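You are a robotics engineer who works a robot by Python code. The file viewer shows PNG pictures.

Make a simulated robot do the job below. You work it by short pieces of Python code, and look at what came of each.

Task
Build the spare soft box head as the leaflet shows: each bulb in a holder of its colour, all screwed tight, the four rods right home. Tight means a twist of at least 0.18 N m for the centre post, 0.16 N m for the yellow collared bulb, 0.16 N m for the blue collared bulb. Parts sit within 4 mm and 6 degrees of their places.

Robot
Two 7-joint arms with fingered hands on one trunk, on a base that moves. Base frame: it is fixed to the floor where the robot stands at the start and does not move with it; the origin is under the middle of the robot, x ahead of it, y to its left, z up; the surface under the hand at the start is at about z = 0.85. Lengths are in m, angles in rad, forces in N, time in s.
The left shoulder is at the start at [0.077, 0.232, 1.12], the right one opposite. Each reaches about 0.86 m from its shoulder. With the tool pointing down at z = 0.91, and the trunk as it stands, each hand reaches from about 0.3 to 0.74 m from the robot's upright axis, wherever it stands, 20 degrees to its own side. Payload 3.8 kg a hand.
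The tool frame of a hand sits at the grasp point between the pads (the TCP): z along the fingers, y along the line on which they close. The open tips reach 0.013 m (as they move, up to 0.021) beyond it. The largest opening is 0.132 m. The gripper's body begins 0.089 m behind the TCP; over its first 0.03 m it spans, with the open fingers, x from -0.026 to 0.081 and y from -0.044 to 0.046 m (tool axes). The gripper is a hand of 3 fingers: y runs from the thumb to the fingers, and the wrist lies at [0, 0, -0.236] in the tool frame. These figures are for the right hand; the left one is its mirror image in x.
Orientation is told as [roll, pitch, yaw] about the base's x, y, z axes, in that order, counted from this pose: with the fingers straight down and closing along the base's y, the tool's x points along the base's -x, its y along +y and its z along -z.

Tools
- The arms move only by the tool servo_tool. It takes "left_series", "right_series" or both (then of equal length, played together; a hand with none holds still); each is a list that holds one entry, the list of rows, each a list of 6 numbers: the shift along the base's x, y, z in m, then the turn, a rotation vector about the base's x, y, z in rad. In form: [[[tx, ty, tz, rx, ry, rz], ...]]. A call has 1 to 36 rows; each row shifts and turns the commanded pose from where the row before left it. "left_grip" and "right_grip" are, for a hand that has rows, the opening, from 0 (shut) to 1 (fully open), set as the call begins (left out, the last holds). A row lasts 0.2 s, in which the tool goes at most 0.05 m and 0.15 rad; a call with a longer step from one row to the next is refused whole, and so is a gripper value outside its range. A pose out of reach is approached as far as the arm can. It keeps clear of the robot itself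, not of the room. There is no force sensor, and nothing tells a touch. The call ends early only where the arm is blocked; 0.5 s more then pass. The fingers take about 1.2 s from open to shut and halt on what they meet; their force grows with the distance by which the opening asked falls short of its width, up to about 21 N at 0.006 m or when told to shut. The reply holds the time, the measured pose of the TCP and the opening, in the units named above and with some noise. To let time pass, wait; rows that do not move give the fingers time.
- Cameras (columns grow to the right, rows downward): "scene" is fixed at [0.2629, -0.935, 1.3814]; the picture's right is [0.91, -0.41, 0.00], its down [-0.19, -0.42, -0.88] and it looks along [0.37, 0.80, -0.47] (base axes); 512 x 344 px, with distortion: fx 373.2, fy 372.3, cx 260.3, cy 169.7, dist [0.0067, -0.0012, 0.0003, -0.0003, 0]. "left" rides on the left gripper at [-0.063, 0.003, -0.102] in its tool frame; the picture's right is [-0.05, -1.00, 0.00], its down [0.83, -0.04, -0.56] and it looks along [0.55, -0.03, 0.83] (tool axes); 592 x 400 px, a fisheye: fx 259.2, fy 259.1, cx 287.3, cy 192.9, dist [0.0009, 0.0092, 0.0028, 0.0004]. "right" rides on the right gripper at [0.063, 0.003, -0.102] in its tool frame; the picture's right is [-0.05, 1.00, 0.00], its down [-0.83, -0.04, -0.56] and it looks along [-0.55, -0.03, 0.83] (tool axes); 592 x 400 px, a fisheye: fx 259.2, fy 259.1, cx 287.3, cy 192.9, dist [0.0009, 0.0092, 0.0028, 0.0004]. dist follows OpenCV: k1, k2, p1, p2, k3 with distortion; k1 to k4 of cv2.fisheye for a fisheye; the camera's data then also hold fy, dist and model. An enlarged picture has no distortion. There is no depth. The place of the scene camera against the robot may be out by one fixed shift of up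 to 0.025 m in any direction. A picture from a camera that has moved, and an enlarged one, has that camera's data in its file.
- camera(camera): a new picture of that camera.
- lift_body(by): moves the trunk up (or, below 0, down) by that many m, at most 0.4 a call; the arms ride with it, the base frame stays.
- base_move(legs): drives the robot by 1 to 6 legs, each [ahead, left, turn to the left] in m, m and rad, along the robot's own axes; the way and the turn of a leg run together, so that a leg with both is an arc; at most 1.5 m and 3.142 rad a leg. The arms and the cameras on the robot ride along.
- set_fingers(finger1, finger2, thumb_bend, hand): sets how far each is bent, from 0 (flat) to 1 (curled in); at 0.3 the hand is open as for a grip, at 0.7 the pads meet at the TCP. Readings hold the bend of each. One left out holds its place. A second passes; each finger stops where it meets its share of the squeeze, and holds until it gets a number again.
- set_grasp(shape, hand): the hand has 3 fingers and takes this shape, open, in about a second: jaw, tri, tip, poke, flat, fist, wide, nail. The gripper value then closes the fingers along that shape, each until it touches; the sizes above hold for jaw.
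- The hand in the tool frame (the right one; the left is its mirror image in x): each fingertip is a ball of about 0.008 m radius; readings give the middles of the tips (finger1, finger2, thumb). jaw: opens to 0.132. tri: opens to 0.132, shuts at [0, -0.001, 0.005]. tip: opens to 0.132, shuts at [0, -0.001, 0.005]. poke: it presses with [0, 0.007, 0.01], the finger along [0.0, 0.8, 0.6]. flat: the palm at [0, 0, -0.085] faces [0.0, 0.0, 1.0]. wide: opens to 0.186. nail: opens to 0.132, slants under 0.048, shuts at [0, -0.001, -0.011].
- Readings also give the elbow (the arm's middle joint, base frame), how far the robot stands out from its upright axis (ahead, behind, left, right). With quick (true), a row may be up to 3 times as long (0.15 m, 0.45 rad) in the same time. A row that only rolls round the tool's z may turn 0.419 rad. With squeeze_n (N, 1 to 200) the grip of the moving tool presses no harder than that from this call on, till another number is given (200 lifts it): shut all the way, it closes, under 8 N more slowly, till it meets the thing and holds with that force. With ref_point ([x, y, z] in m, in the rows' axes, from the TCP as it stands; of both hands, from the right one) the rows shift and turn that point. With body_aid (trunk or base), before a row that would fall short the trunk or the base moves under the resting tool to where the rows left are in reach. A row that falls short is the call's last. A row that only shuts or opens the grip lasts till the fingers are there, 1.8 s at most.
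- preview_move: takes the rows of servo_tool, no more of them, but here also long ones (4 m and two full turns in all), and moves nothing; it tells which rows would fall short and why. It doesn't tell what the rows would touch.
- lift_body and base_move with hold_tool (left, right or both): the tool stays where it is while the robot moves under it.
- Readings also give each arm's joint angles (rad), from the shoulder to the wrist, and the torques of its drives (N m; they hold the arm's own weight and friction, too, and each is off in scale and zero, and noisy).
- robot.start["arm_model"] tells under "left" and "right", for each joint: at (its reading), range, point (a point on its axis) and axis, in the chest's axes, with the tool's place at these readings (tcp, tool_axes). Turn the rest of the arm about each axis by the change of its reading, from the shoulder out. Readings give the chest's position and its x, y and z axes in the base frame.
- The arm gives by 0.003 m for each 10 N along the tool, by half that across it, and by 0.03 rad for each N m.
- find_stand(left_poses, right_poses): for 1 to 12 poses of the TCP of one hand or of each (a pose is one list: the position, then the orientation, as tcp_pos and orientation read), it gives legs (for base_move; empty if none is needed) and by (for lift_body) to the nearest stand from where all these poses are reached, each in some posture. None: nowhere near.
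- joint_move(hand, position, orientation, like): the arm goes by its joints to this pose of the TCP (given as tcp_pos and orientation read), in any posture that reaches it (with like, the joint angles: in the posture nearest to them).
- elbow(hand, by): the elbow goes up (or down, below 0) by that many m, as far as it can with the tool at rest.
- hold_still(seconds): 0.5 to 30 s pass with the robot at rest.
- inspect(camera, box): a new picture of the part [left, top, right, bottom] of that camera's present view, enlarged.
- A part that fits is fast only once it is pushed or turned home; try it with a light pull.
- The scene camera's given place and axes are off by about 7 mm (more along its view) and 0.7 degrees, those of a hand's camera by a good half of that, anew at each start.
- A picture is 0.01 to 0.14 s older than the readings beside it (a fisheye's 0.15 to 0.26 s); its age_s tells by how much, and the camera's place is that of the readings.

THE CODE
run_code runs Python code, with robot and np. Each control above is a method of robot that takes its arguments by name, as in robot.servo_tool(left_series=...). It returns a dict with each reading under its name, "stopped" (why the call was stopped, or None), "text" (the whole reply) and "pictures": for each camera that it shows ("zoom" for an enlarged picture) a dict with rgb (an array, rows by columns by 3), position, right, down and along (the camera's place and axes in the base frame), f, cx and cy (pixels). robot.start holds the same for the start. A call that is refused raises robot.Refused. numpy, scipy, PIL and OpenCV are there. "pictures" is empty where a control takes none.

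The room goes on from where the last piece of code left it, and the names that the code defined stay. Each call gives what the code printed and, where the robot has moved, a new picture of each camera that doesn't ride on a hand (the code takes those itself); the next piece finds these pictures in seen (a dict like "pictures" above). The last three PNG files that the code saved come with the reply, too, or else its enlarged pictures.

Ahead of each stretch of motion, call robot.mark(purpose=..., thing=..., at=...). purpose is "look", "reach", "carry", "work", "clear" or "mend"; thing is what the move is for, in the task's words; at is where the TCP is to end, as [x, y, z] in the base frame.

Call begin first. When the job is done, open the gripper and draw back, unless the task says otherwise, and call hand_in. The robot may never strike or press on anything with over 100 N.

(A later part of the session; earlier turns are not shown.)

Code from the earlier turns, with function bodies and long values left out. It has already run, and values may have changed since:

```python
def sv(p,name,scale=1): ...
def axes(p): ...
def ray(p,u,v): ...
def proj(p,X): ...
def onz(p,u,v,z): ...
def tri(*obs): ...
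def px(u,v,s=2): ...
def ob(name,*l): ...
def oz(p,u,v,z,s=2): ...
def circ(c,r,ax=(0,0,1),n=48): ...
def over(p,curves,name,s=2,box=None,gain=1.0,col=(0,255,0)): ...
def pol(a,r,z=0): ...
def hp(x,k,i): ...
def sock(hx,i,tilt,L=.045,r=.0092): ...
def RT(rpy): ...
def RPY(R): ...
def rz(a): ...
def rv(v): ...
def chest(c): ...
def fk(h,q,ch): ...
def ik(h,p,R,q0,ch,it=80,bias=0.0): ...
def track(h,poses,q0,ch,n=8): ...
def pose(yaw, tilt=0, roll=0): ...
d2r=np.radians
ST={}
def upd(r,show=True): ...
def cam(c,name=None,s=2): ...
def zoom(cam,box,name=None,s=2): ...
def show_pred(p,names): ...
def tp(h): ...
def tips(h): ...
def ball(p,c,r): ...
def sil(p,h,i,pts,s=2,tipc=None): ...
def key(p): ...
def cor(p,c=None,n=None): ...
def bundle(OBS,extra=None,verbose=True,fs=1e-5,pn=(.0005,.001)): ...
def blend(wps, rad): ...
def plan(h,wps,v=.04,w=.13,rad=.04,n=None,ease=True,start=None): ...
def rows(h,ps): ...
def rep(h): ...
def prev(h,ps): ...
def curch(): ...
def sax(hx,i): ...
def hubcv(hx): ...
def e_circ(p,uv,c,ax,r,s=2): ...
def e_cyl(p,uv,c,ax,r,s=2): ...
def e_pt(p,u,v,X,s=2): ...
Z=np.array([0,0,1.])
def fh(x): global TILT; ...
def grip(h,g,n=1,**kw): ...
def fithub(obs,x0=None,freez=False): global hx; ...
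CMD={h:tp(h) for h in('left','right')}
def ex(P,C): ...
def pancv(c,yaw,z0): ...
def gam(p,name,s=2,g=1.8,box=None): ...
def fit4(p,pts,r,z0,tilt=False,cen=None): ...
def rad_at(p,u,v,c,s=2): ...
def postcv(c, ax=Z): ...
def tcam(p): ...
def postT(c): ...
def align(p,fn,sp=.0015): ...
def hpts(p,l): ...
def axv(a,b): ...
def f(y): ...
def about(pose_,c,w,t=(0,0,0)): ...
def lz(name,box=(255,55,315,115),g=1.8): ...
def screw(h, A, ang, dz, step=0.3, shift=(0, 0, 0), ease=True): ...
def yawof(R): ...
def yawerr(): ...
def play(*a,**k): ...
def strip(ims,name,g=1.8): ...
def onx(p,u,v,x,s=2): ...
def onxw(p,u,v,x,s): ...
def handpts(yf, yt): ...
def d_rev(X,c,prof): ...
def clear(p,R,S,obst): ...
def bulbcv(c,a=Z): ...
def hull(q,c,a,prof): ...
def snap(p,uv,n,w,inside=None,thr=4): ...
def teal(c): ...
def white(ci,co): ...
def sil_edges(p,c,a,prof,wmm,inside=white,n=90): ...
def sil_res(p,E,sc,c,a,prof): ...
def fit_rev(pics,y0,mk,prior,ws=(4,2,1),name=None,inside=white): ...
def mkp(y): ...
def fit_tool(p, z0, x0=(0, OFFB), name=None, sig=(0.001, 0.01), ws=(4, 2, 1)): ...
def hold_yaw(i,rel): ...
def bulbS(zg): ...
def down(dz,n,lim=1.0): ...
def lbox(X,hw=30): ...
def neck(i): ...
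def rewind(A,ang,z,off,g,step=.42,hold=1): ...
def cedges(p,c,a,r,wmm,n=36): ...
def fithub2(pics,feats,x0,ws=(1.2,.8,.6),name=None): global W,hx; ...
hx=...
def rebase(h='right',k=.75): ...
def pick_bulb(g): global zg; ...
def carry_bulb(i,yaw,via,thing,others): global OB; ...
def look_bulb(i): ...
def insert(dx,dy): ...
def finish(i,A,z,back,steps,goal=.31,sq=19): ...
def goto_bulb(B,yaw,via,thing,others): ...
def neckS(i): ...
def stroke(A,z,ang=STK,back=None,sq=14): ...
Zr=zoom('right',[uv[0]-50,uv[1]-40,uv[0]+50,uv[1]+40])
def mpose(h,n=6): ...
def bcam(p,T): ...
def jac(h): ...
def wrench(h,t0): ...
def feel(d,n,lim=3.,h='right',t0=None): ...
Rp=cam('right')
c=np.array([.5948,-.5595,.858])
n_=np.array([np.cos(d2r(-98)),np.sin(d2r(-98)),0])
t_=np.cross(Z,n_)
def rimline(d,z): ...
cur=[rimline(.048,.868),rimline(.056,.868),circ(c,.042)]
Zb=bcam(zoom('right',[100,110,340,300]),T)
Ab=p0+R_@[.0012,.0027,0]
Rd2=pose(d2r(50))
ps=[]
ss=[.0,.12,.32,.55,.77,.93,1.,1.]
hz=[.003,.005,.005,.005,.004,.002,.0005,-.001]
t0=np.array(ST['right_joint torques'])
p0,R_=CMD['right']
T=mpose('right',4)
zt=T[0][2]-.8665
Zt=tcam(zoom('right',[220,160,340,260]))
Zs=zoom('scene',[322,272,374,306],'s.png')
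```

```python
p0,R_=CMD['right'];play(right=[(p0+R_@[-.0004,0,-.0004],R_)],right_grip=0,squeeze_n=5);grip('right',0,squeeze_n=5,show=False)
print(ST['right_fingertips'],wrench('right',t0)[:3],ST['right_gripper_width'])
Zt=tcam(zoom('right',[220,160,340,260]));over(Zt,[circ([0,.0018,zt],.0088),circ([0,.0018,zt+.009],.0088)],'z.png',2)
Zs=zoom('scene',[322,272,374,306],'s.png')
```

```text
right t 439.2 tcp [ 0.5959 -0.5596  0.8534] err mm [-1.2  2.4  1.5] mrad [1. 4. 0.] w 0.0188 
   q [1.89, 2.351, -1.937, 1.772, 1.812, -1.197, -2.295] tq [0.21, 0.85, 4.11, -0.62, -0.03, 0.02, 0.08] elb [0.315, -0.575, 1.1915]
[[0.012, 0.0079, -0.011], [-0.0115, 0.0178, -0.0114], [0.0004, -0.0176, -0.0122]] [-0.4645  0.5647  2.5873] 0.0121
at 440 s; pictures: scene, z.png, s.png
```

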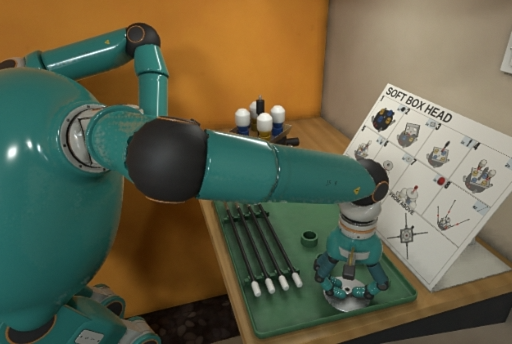

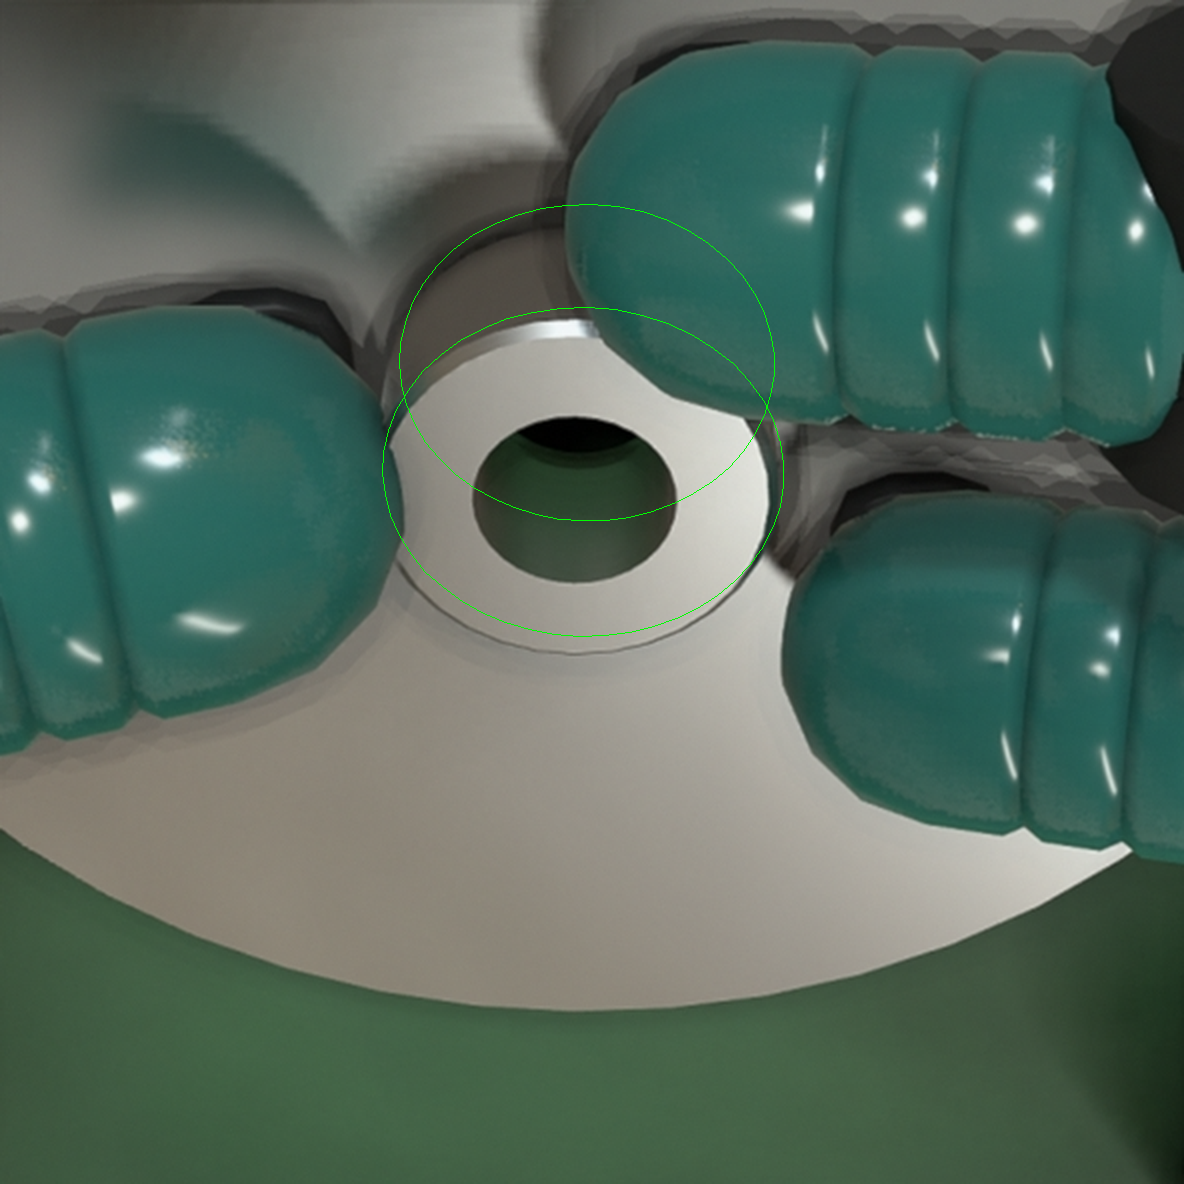

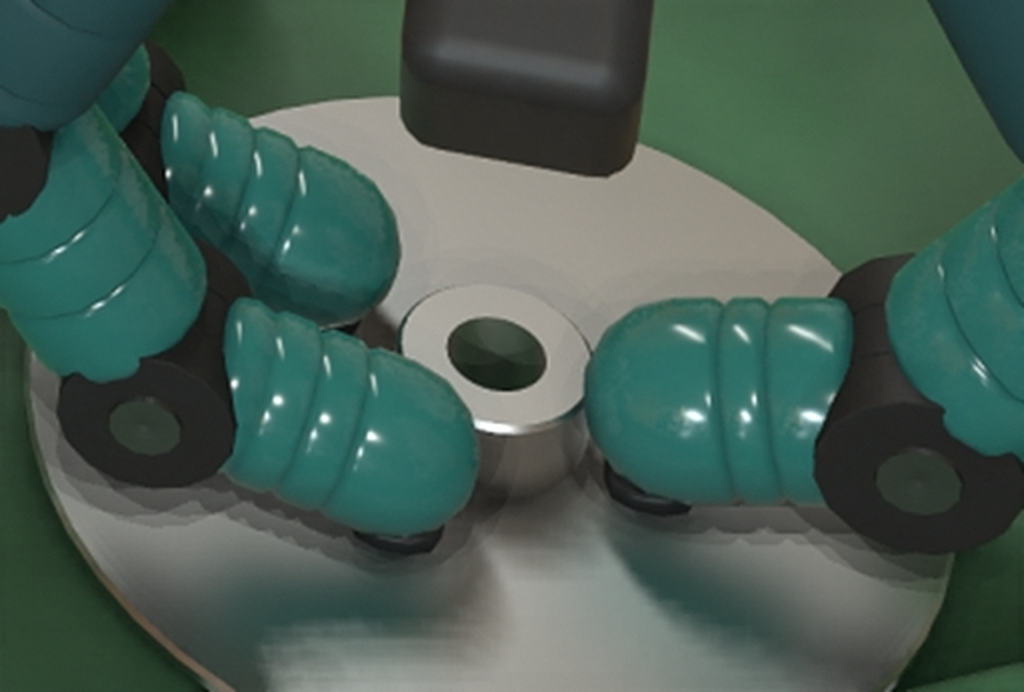

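```python
print(ST['right_fingertips'])
robot.mark(purpose='mend',thing='disc',at=[.600,-.555,.853])
p0,R_=CMD['right'];p1=p0+R_@[-.0066,.0003,0]
play(right=[(p0+[0,0,.001],R_)]*2+[((p0+p1)/2+[0,0,.0018],R_),(p1+[0,0,.0015],R_),(p1+[0,0,.0006],R_)],right_grip=.215)
print(ST['right_fingertips'],wrench('right',t0)[:3],mpose('right',6)[0])
Zt=tcam(zoom('right',[220,150,340,250]));over(Zt,[circ([.006,.001,-.0125],.0088),circ([.006,.001,-.0035],.0088)],'z.png',2)
Zs=zoom('scene',[322,272,374,306],'s.png')
```

```text
[[0.012, 0.0079, -0.011], [-0.0115, 0.0178, -0.0114], [0.0004, -0.0176, -0.0122]]
right t 441.1 tcp [ 0.5986 -0.5546  0.8542] err mm [-2.6  2.2  1.7] mrad [1. 7. 0.] w 0.0274 
   q [1.888, 2.337, -1.93, 1.773, 1.812, -1.199, -2.279] tq [0.71, 0.96, 5.06, -1.21, 0.02, -0.03, 0.05] elb [0.3211, -0.5732, 1.1914]
[[0.0125, 0.0225, -0.0105], [-0.0114, 0.0224, -0.0112], [0.0004, -0.0239, -0.0117]] [0.2123 0.2982 0.2834] [ 0.5986 -0.5549  0.8524]
at 441 s; pictures: scene, z.png, s.png
```

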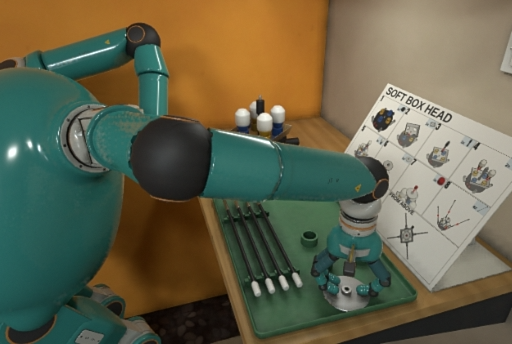

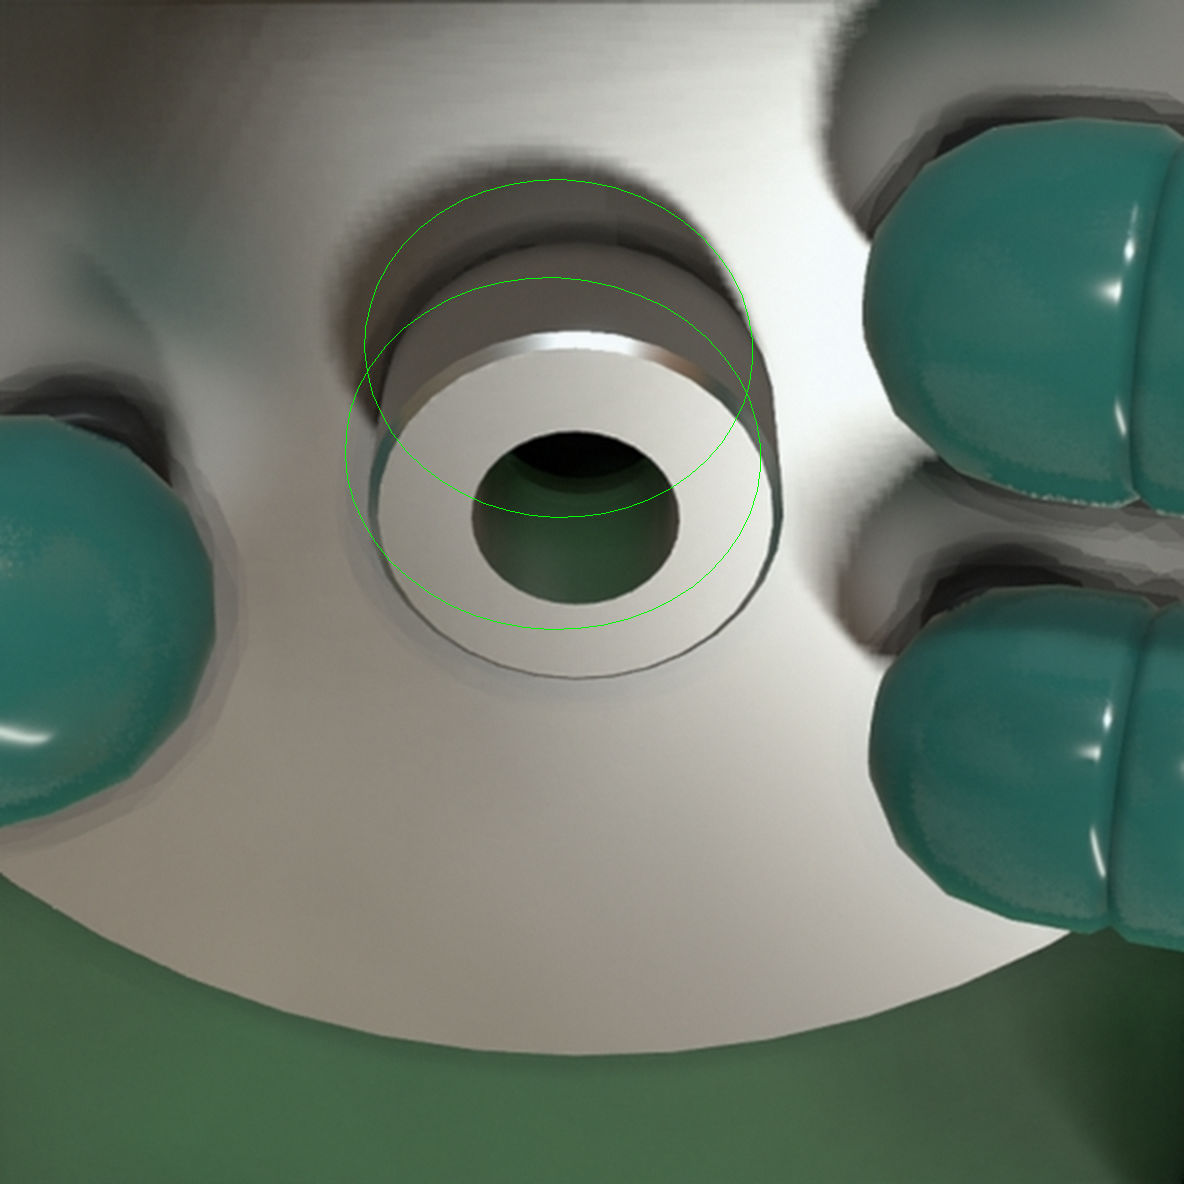

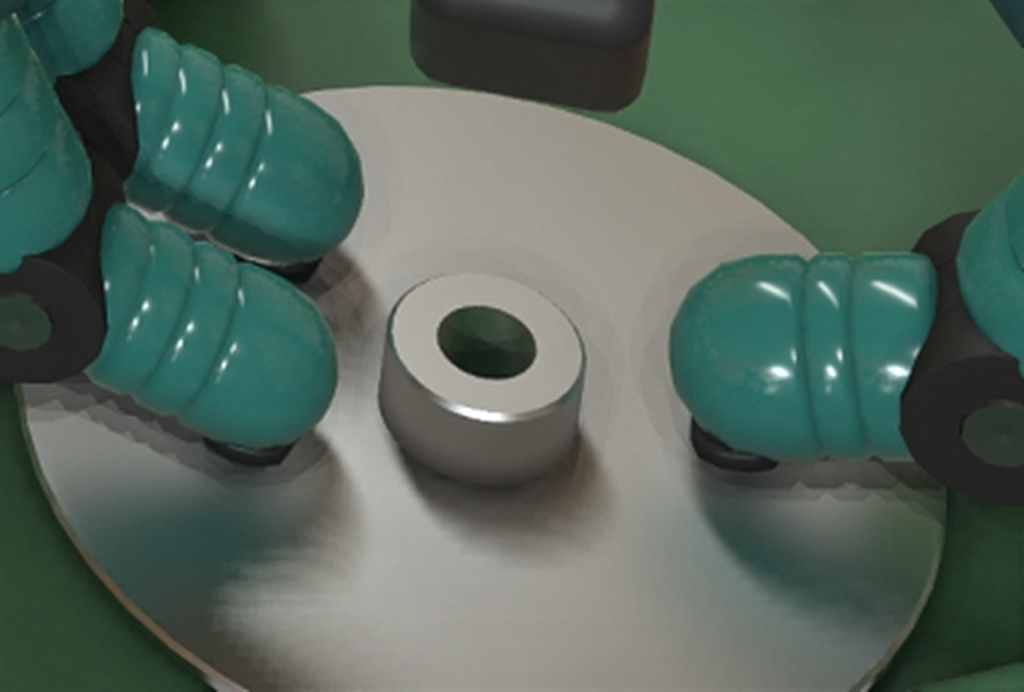

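```python
T=mpose('right',12);print(T[0])
Zt2=tcam(zoom('right',[150,90,410,290]));sv(Zt2,'z.png',2)
Zs2=zoom('scene',[318,266,376,314],'s.png')
print(Zt['f'],Zr['f'],Zt2['f'])
```

```text
[ 0.5986 -0.5549  0.8524]
1234.4 1444.9 508.3
at 441 s; pictures: z.png, s.png
```

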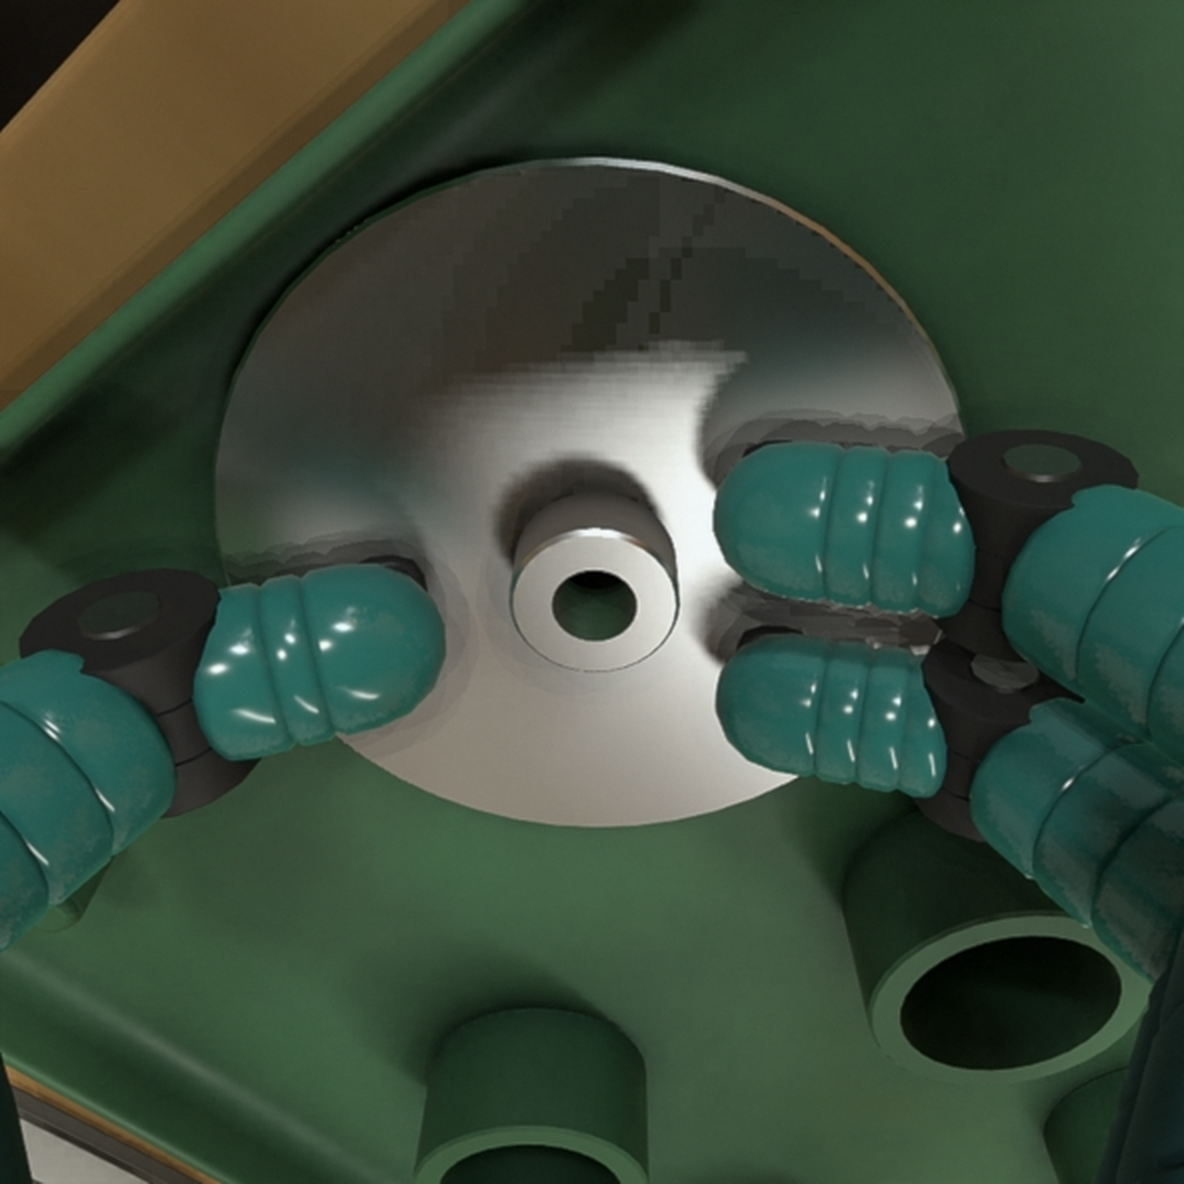

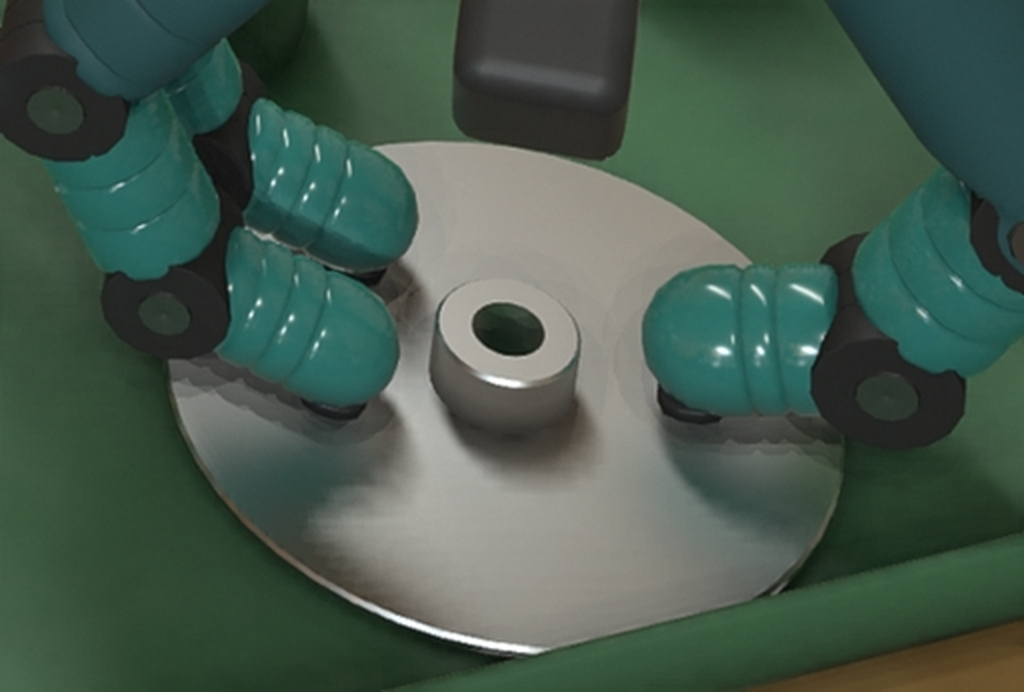

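```python
from scipy.optimize import least_squares as lsq
es=[(400,143),(450,141),(520,147),(600,165),(680,207),(740,252),(844,465),(835,515),(805,565),(520,646),(440,630),(360,598),(290,556),(220,490),(180,425),(169,385)]
eh=[(598,165),(500,173),(420,197),(340,243),(280,302),(235,385),(216,480),(222,545),(380,770),(480,810),(595,827),(700,815),(790,778),(958,410),(925,335),(870,268),(790,212),(700,177)]
for zt_ in(.855,.858):
    s=lsq(lambda x:e_circ(Zs2,es,np.r_[x[:2],zt_],Z,x[2]),[.595,-.559,.041],x_scale=1e-3);print(zt_,s.x,np.abs(s.fun).max())
    rD=s.x[2]
    s=lsq(lambda x:e_circ(Zt2,eh,x,Z,rD),[0,0,0.],x_scale=1e-3);print(' tool',s.x,np.abs(s.fun).max(),T[0]+T[1]@s.x)
    c=s.x
    o,d=ray(cor(Zt2),*px(594.5,604));zz=(c[0]-o[0])/d[0];print(' boss top',o+d*zz)
    o,d=ray(cor(Zs2),*px(508,328.5));print(' scene boss',oz(Zs2,508,328.5,zt_+.009))
```

```text
0.855 [ 0.5968 -0.5565  0.0419] 0.0004588692676420736
 tool [ 0.0025  0.0017 -0.0026] 0.00043116639243717393 [ 0.5958 -0.5557  0.855 ]
 boss top [ 0.0025  0.0016 -0.0112]
 scene boss [ 0.5967 -0.5562  0.864 ]
0.858 [ 0.5948 -0.5587  0.0417] 0.00045622707162327406
 tool [ 0.0028  0.0017 -0.0032] 0.0004286832296247803 [ 0.5955 -0.556   0.8556]
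 boss top [ 0.0028  0.0017 -0.0117]
 scene boss [ 0.5947 -0.5584  0.867 ]
at 441 s; pictures: none, as the robot has not moved
```

```python
robot.mark(purpose='reach',thing='disc',at=[.600,-.554,.852])
p0,R_=CMD['right'];p1=p0+R_@[-.0012,.0003,.0002]
play(right=[(p1,R_)]*2,right_grip=0,squeeze_n=5);grip('right',0,n=3,squeeze_n=5,show=False)
print(ST['right_fingertips'],wrench('right',t0)[:3])
za=zoom('right',[220,150,340,250])['rgb'];sa=zoom('scene',[322,272,374,306])['rgb']
strip([za],'z.png',1.2);strip([sa],'s.png',1.2)
```

```text
right t 442.0 tcp [ 0.5995 -0.554   0.853 ] err mm [-2.2  1.7  0.7] mrad [1. 7. 0.] w 0.0135 
   q [1.888, 2.334, -1.929, 1.775, 1.813, -1.197, -2.274] tq [0.8, 1.61, 5.4, -0.85, -0.06, 0.01, 0.09] elb [0.3211, -0.5708, 1.1928]
[[0.0126, 0.0125, -0.0103], [-0.0115, 0.0061, -0.0113], [0.0004, -0.0149, -0.0128]] [ 0.1909 -0.3293 -0.0406]
at 443 s; pictures: scene, z.png, s.png
```

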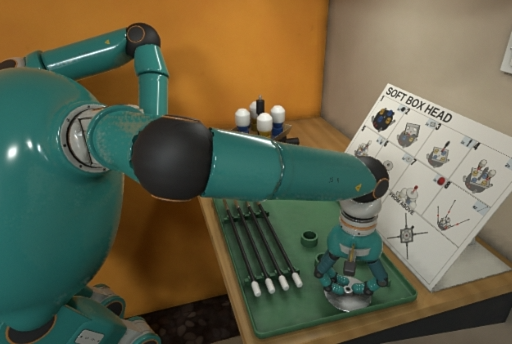

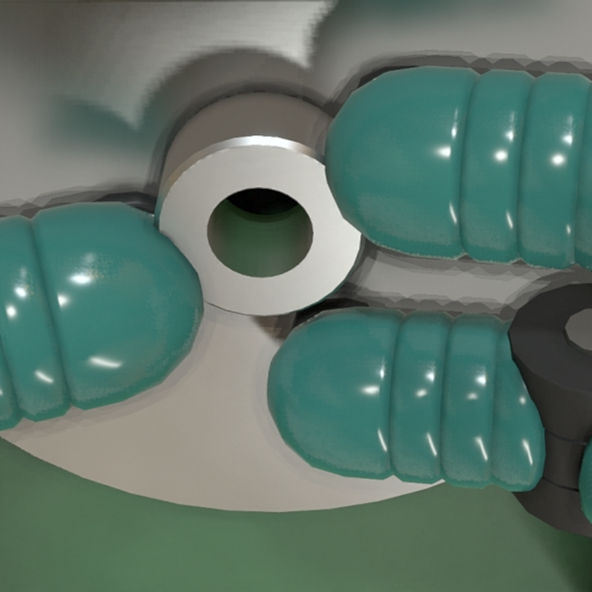

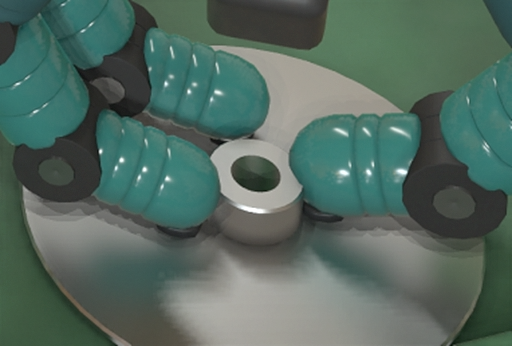

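```python
robot.mark(purpose='carry',thing='disc',at=[.692,.045,1.03])
p0,R_=CMD['right'];play(right=plan('right',[(p0+[0,0,.016],R_)],v=.007))
print(ST['right_fingertips'])
zb=zoom('right',[220,150,340,250])['rgb'];sb=zoom('scene',[315,255,385,315],'s.png')
strip([za,zb],'z.png',1.2)
```

```text
right t 444.2 tcp [ 0.6006 -0.5537  0.8677] err mm [-1.1  2.  -0.6] mrad [2. 6. 0.] w 0.007 
   q [1.885, 2.349, -1.878, 1.775, 1.819, -1.246, -2.278] tq [0.71, 1.73, 5.63, -1.24, 0.02, -0.11, 0.05] elb [0.3163, -0.5699, 1.193]
[[0.0126, 0.0125, -0.0103], [-0.0115, 0.0061, -0.0113], [0.0004, -0.0149, -0.0128]]
at 444 s; pictures: scene, s.png, z.png
```

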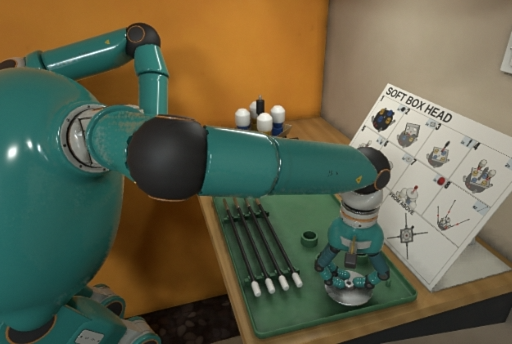

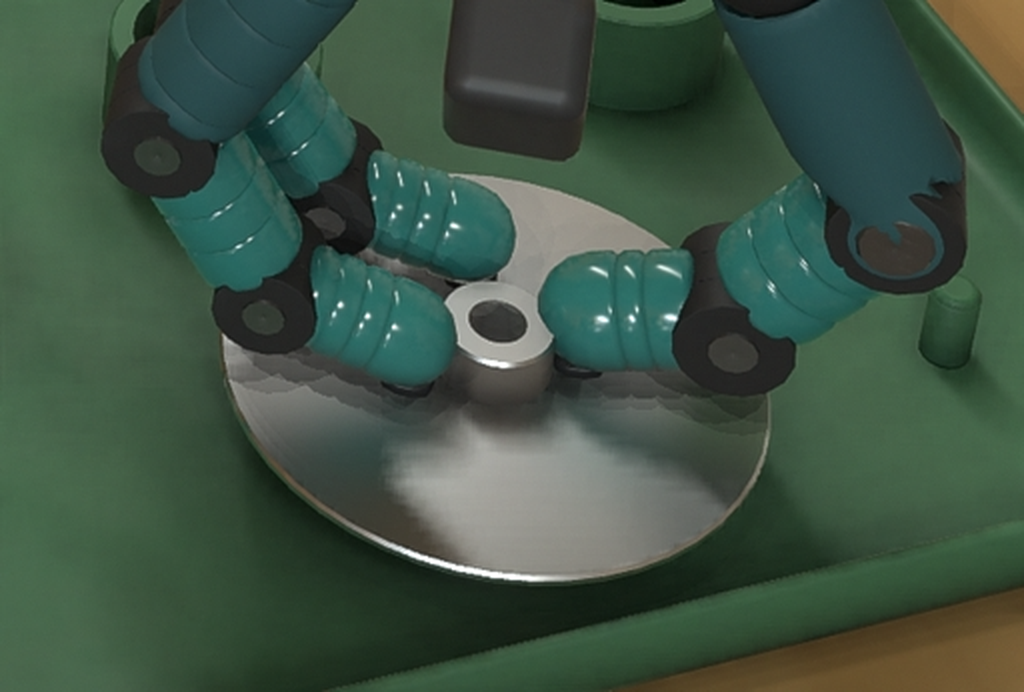

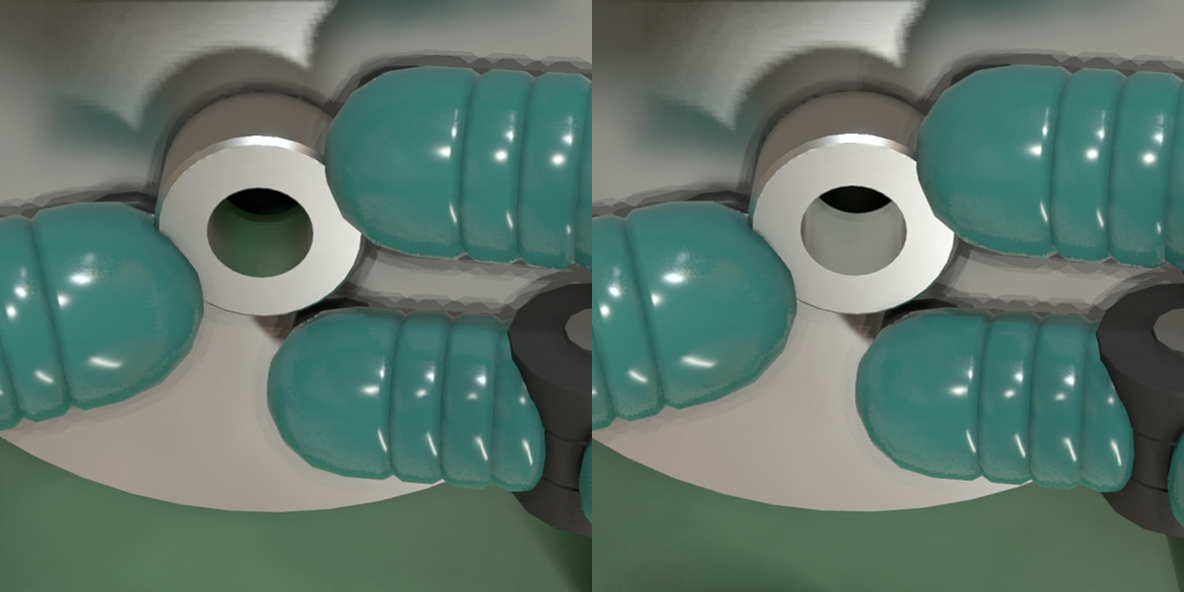

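```python
Zt2=tcam(zoom('right',[140,70,420,290]));sv(Zt2,'z.png',2)
sb=zoom('scene',[315,255,385,315],'s.png');T=tp('right')
```

```text
at 444 s; pictures: z.png, s.png
```

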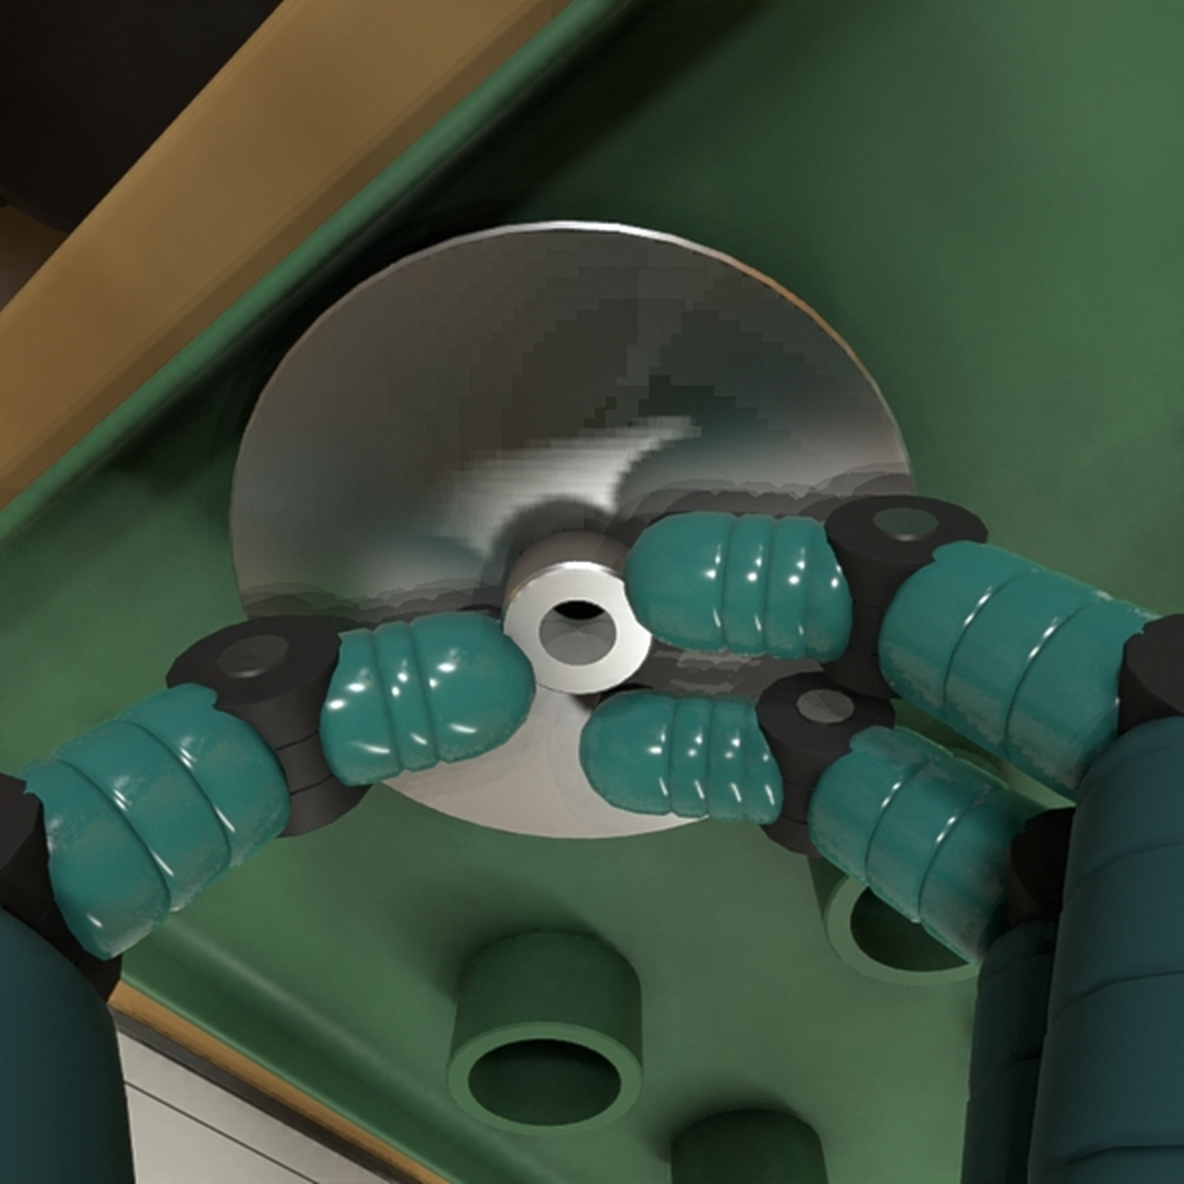

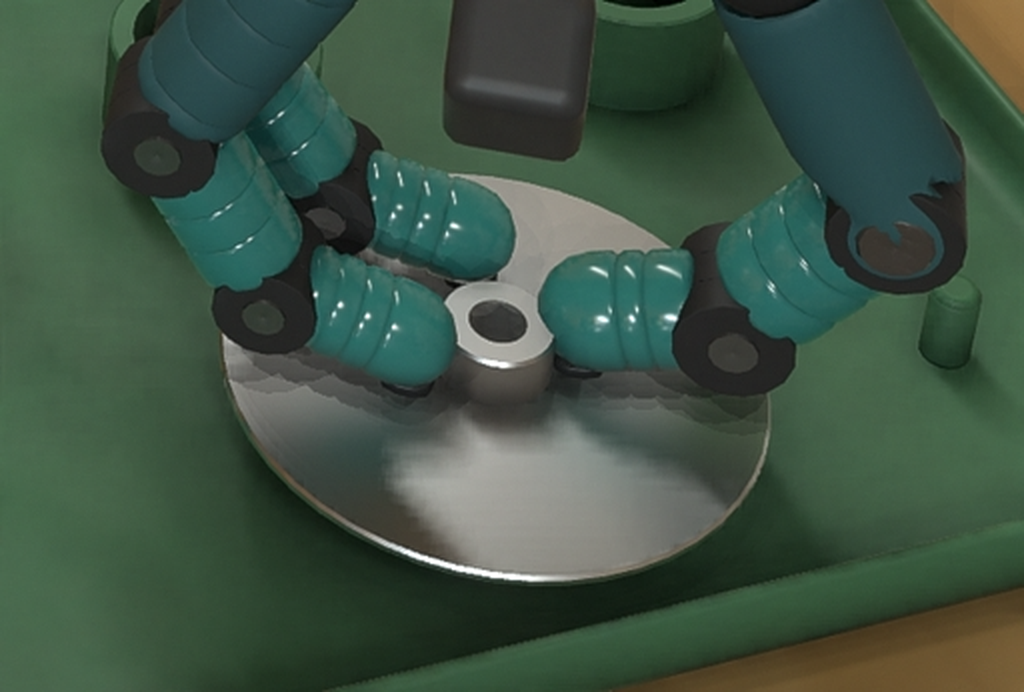

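```python
eh=[(575,229),(480,239),(400,267),(330,314),(275,378),(240,455),(231,535),(243,605),(385,790),(480,825),(575,838),(680,826),(912,475),(880,400),(825,328),(760,279),(670,241)]
es=[(470,176),(540,185),(610,209),(665,243),(770,430),(755,485),(710,535),(640,565),(545,576),(460,568),(380,545),(310,500),(255,440),(225,370)]
nv=lambda a,b:np.array([a,b,1.])/np.linalg.norm([a,b,1.])
def f_h(x):
    n=nv(*x[3:5]);o,d=ray(cor(Zt2),*px(577.5,632));v=x[:3]-n*.0087-o
    return np.r_[e_circ(Zt2,eh,x[:3],n,.0419),2*(v-d*(v@d))]
s=lsq(f_h,[.005,0,-.003,0,0],x_scale=[1e-3]*3+[.02]*2);print(s.x,np.abs(s.fun).max());cD=s.x[:3];nD=nv(*s.x[3:5])
print('base',T[0]+T[1]@cD,-T[1]@nD)
def f_s(x):
    n=nv(*x[3:5]);o,d=ray(cor(sb),*px(498,321));v=x[:3]+n*.0087-o
    return np.r_[e_circ(sb,es,x[:3],n,.0419),2*(v-d*(v@d))]
s=lsq(f_s,[.596,-.556,.87,0,0],x_scale=[1e-3]*3+[.02]*2);print(s.x,np.abs(s.fun).max())
```

```text
[ 0.0056 -0.0005 -0.003  -0.0072 -0.0201] 0.0004829941489613334
base [ 0.5974 -0.5584  0.8707] [-0.0141  0.005   0.9999]
[ 0.5952 -0.5612  0.8747 -0.0043  0.0123] 0.0006082849050858953
at 444 s; pictures: none, as the robot has not moved
```

```python
Wp=np.array([hx[0],hx[1],1.042])
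Lp=zoom('left',lbox(Wp-[0,0,.005],22));over(Lp,[circ(Wp,.004),circ(Wp-[0,0,.015],.004),circ(Wp-[0,0,.015],.0128)],'l.png',2,gain=1.4)
Sp=zoom('scene',[240,85,280,115]);over(Sp,[circ(Wp,.004),circ(Wp-[0,0,.015],.004),circ(Wp-[0,0,.015],.0128)],'s.png',2,gain=1.4)
print(Wp)
```

```text
[0.692  0.0452 1.042 ]
at 444 s; pictures: l.png, s.png
```

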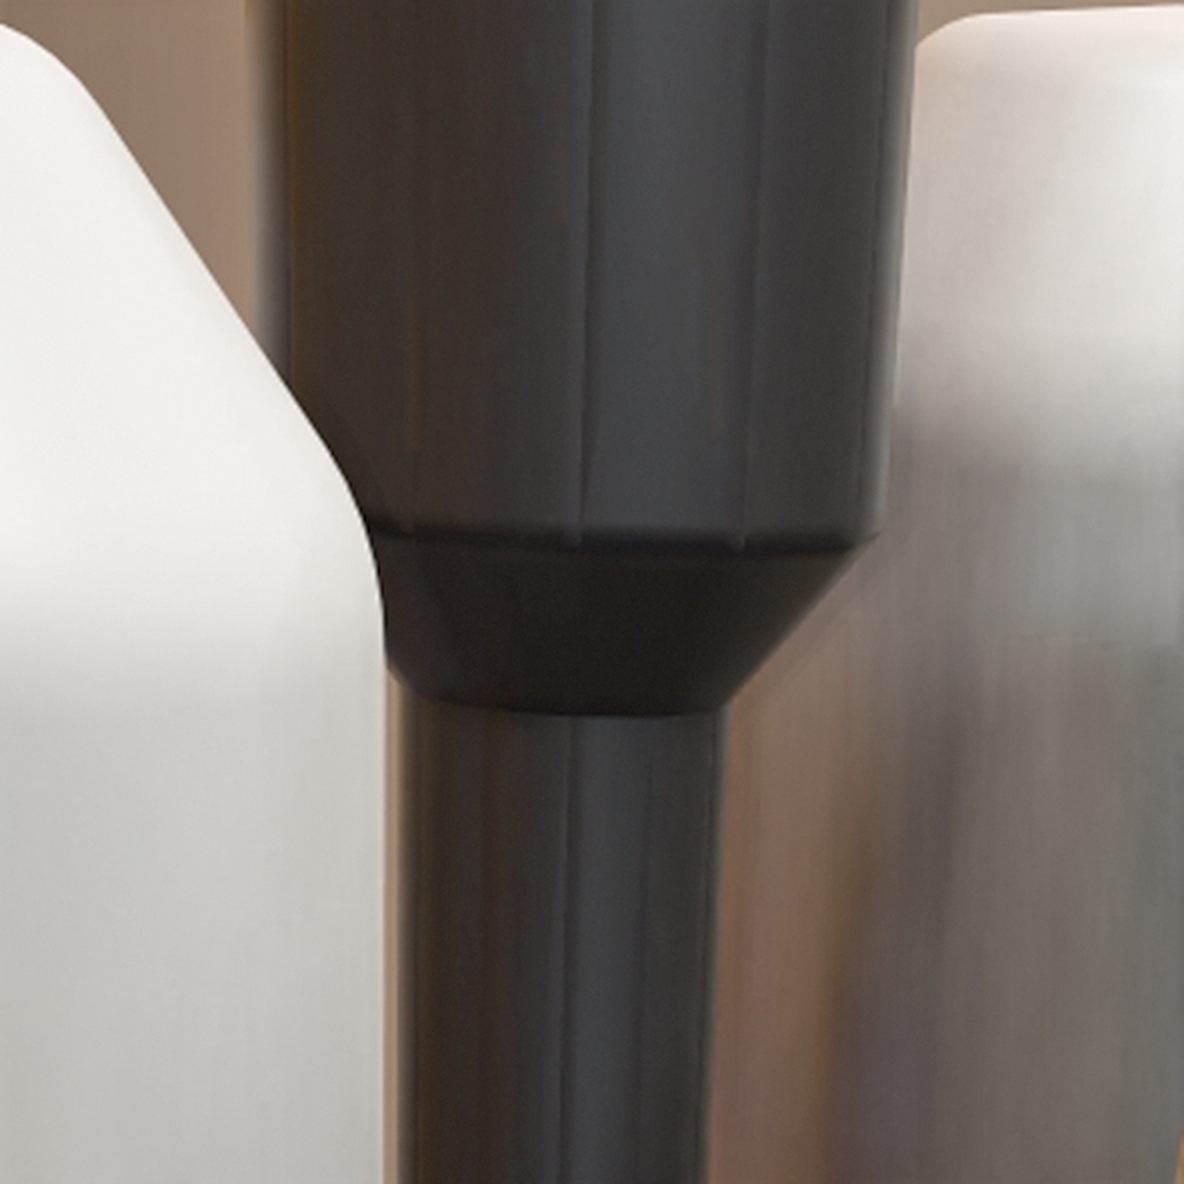

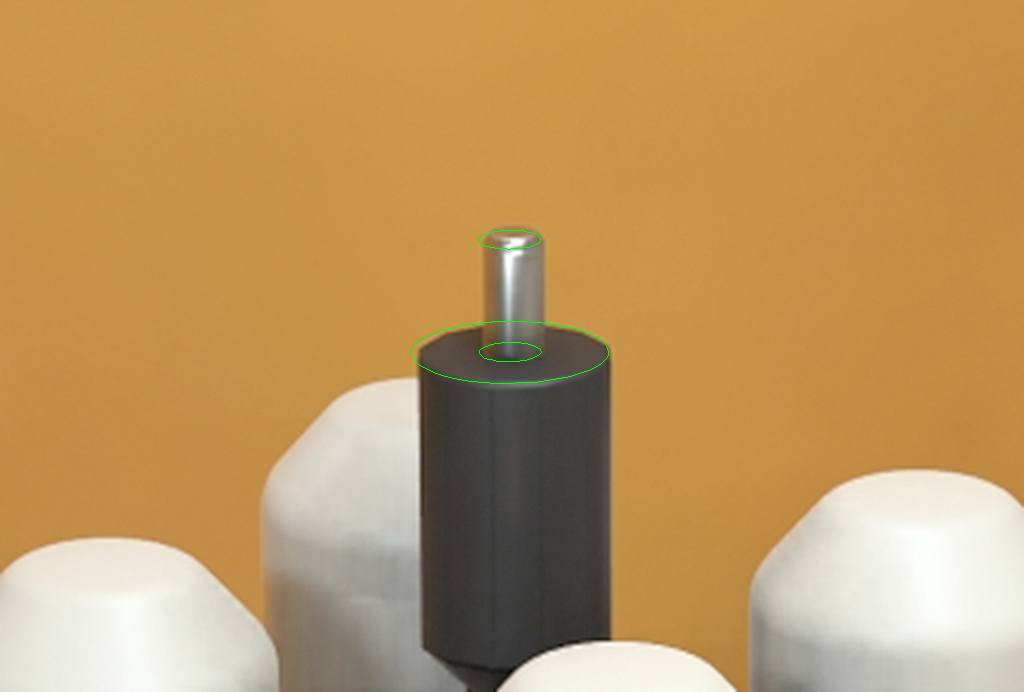

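```python
Rw=pose(d2r(-10));Wp=np.array([.6924,.045,1.0425]);pw=Wp-Rw@np.r_[cD[:2],0];pw[2]=1.0485
p0,R_=CMD['right']
ps=plan('right',[(p0+[0,.01,.06],R_),(np.array([.665,-.16,1.07]),Rw),(pw+[0,0,.016],Rw),(pw,Rw)],v=.032,w=.10,rad=.05)
print(len(ps));robot.mark(purpose='carry',thing='disc',at=pw.tolist())
play(right=ps);print(ST['right_fingertips'])
Rp=cam('right','r.png',2)
zc_=zoom('right',[220,150,340,250])['rgb'];strip([zb,zc_],'z.png',1.2)
Sp=zoom('scene',[235,78,285,118],'s.png')
```

```text
24
right t 449.3 tcp [0.6981 0.0448 1.0488] err mm [0.  0.3 0.3] mrad [ 0. -3.  6.] w 0.0065 
   q [2.232, 0.855, -1.354, 1.159, 1.834, -1.778, -0.157] tq [17.29, 3.65, 5.16, -0.52, -0.03, 0.07, 0.08] elb [0.5776, -0.2186, 1.2164]
[[0.0126, 0.0125, -0.0103], [-0.0115, 0.0061, -0.0113], [0.0004, -0.0149, -0.0128]]
at 449 s; pictures: scene, r.png, z.png, s.png
```

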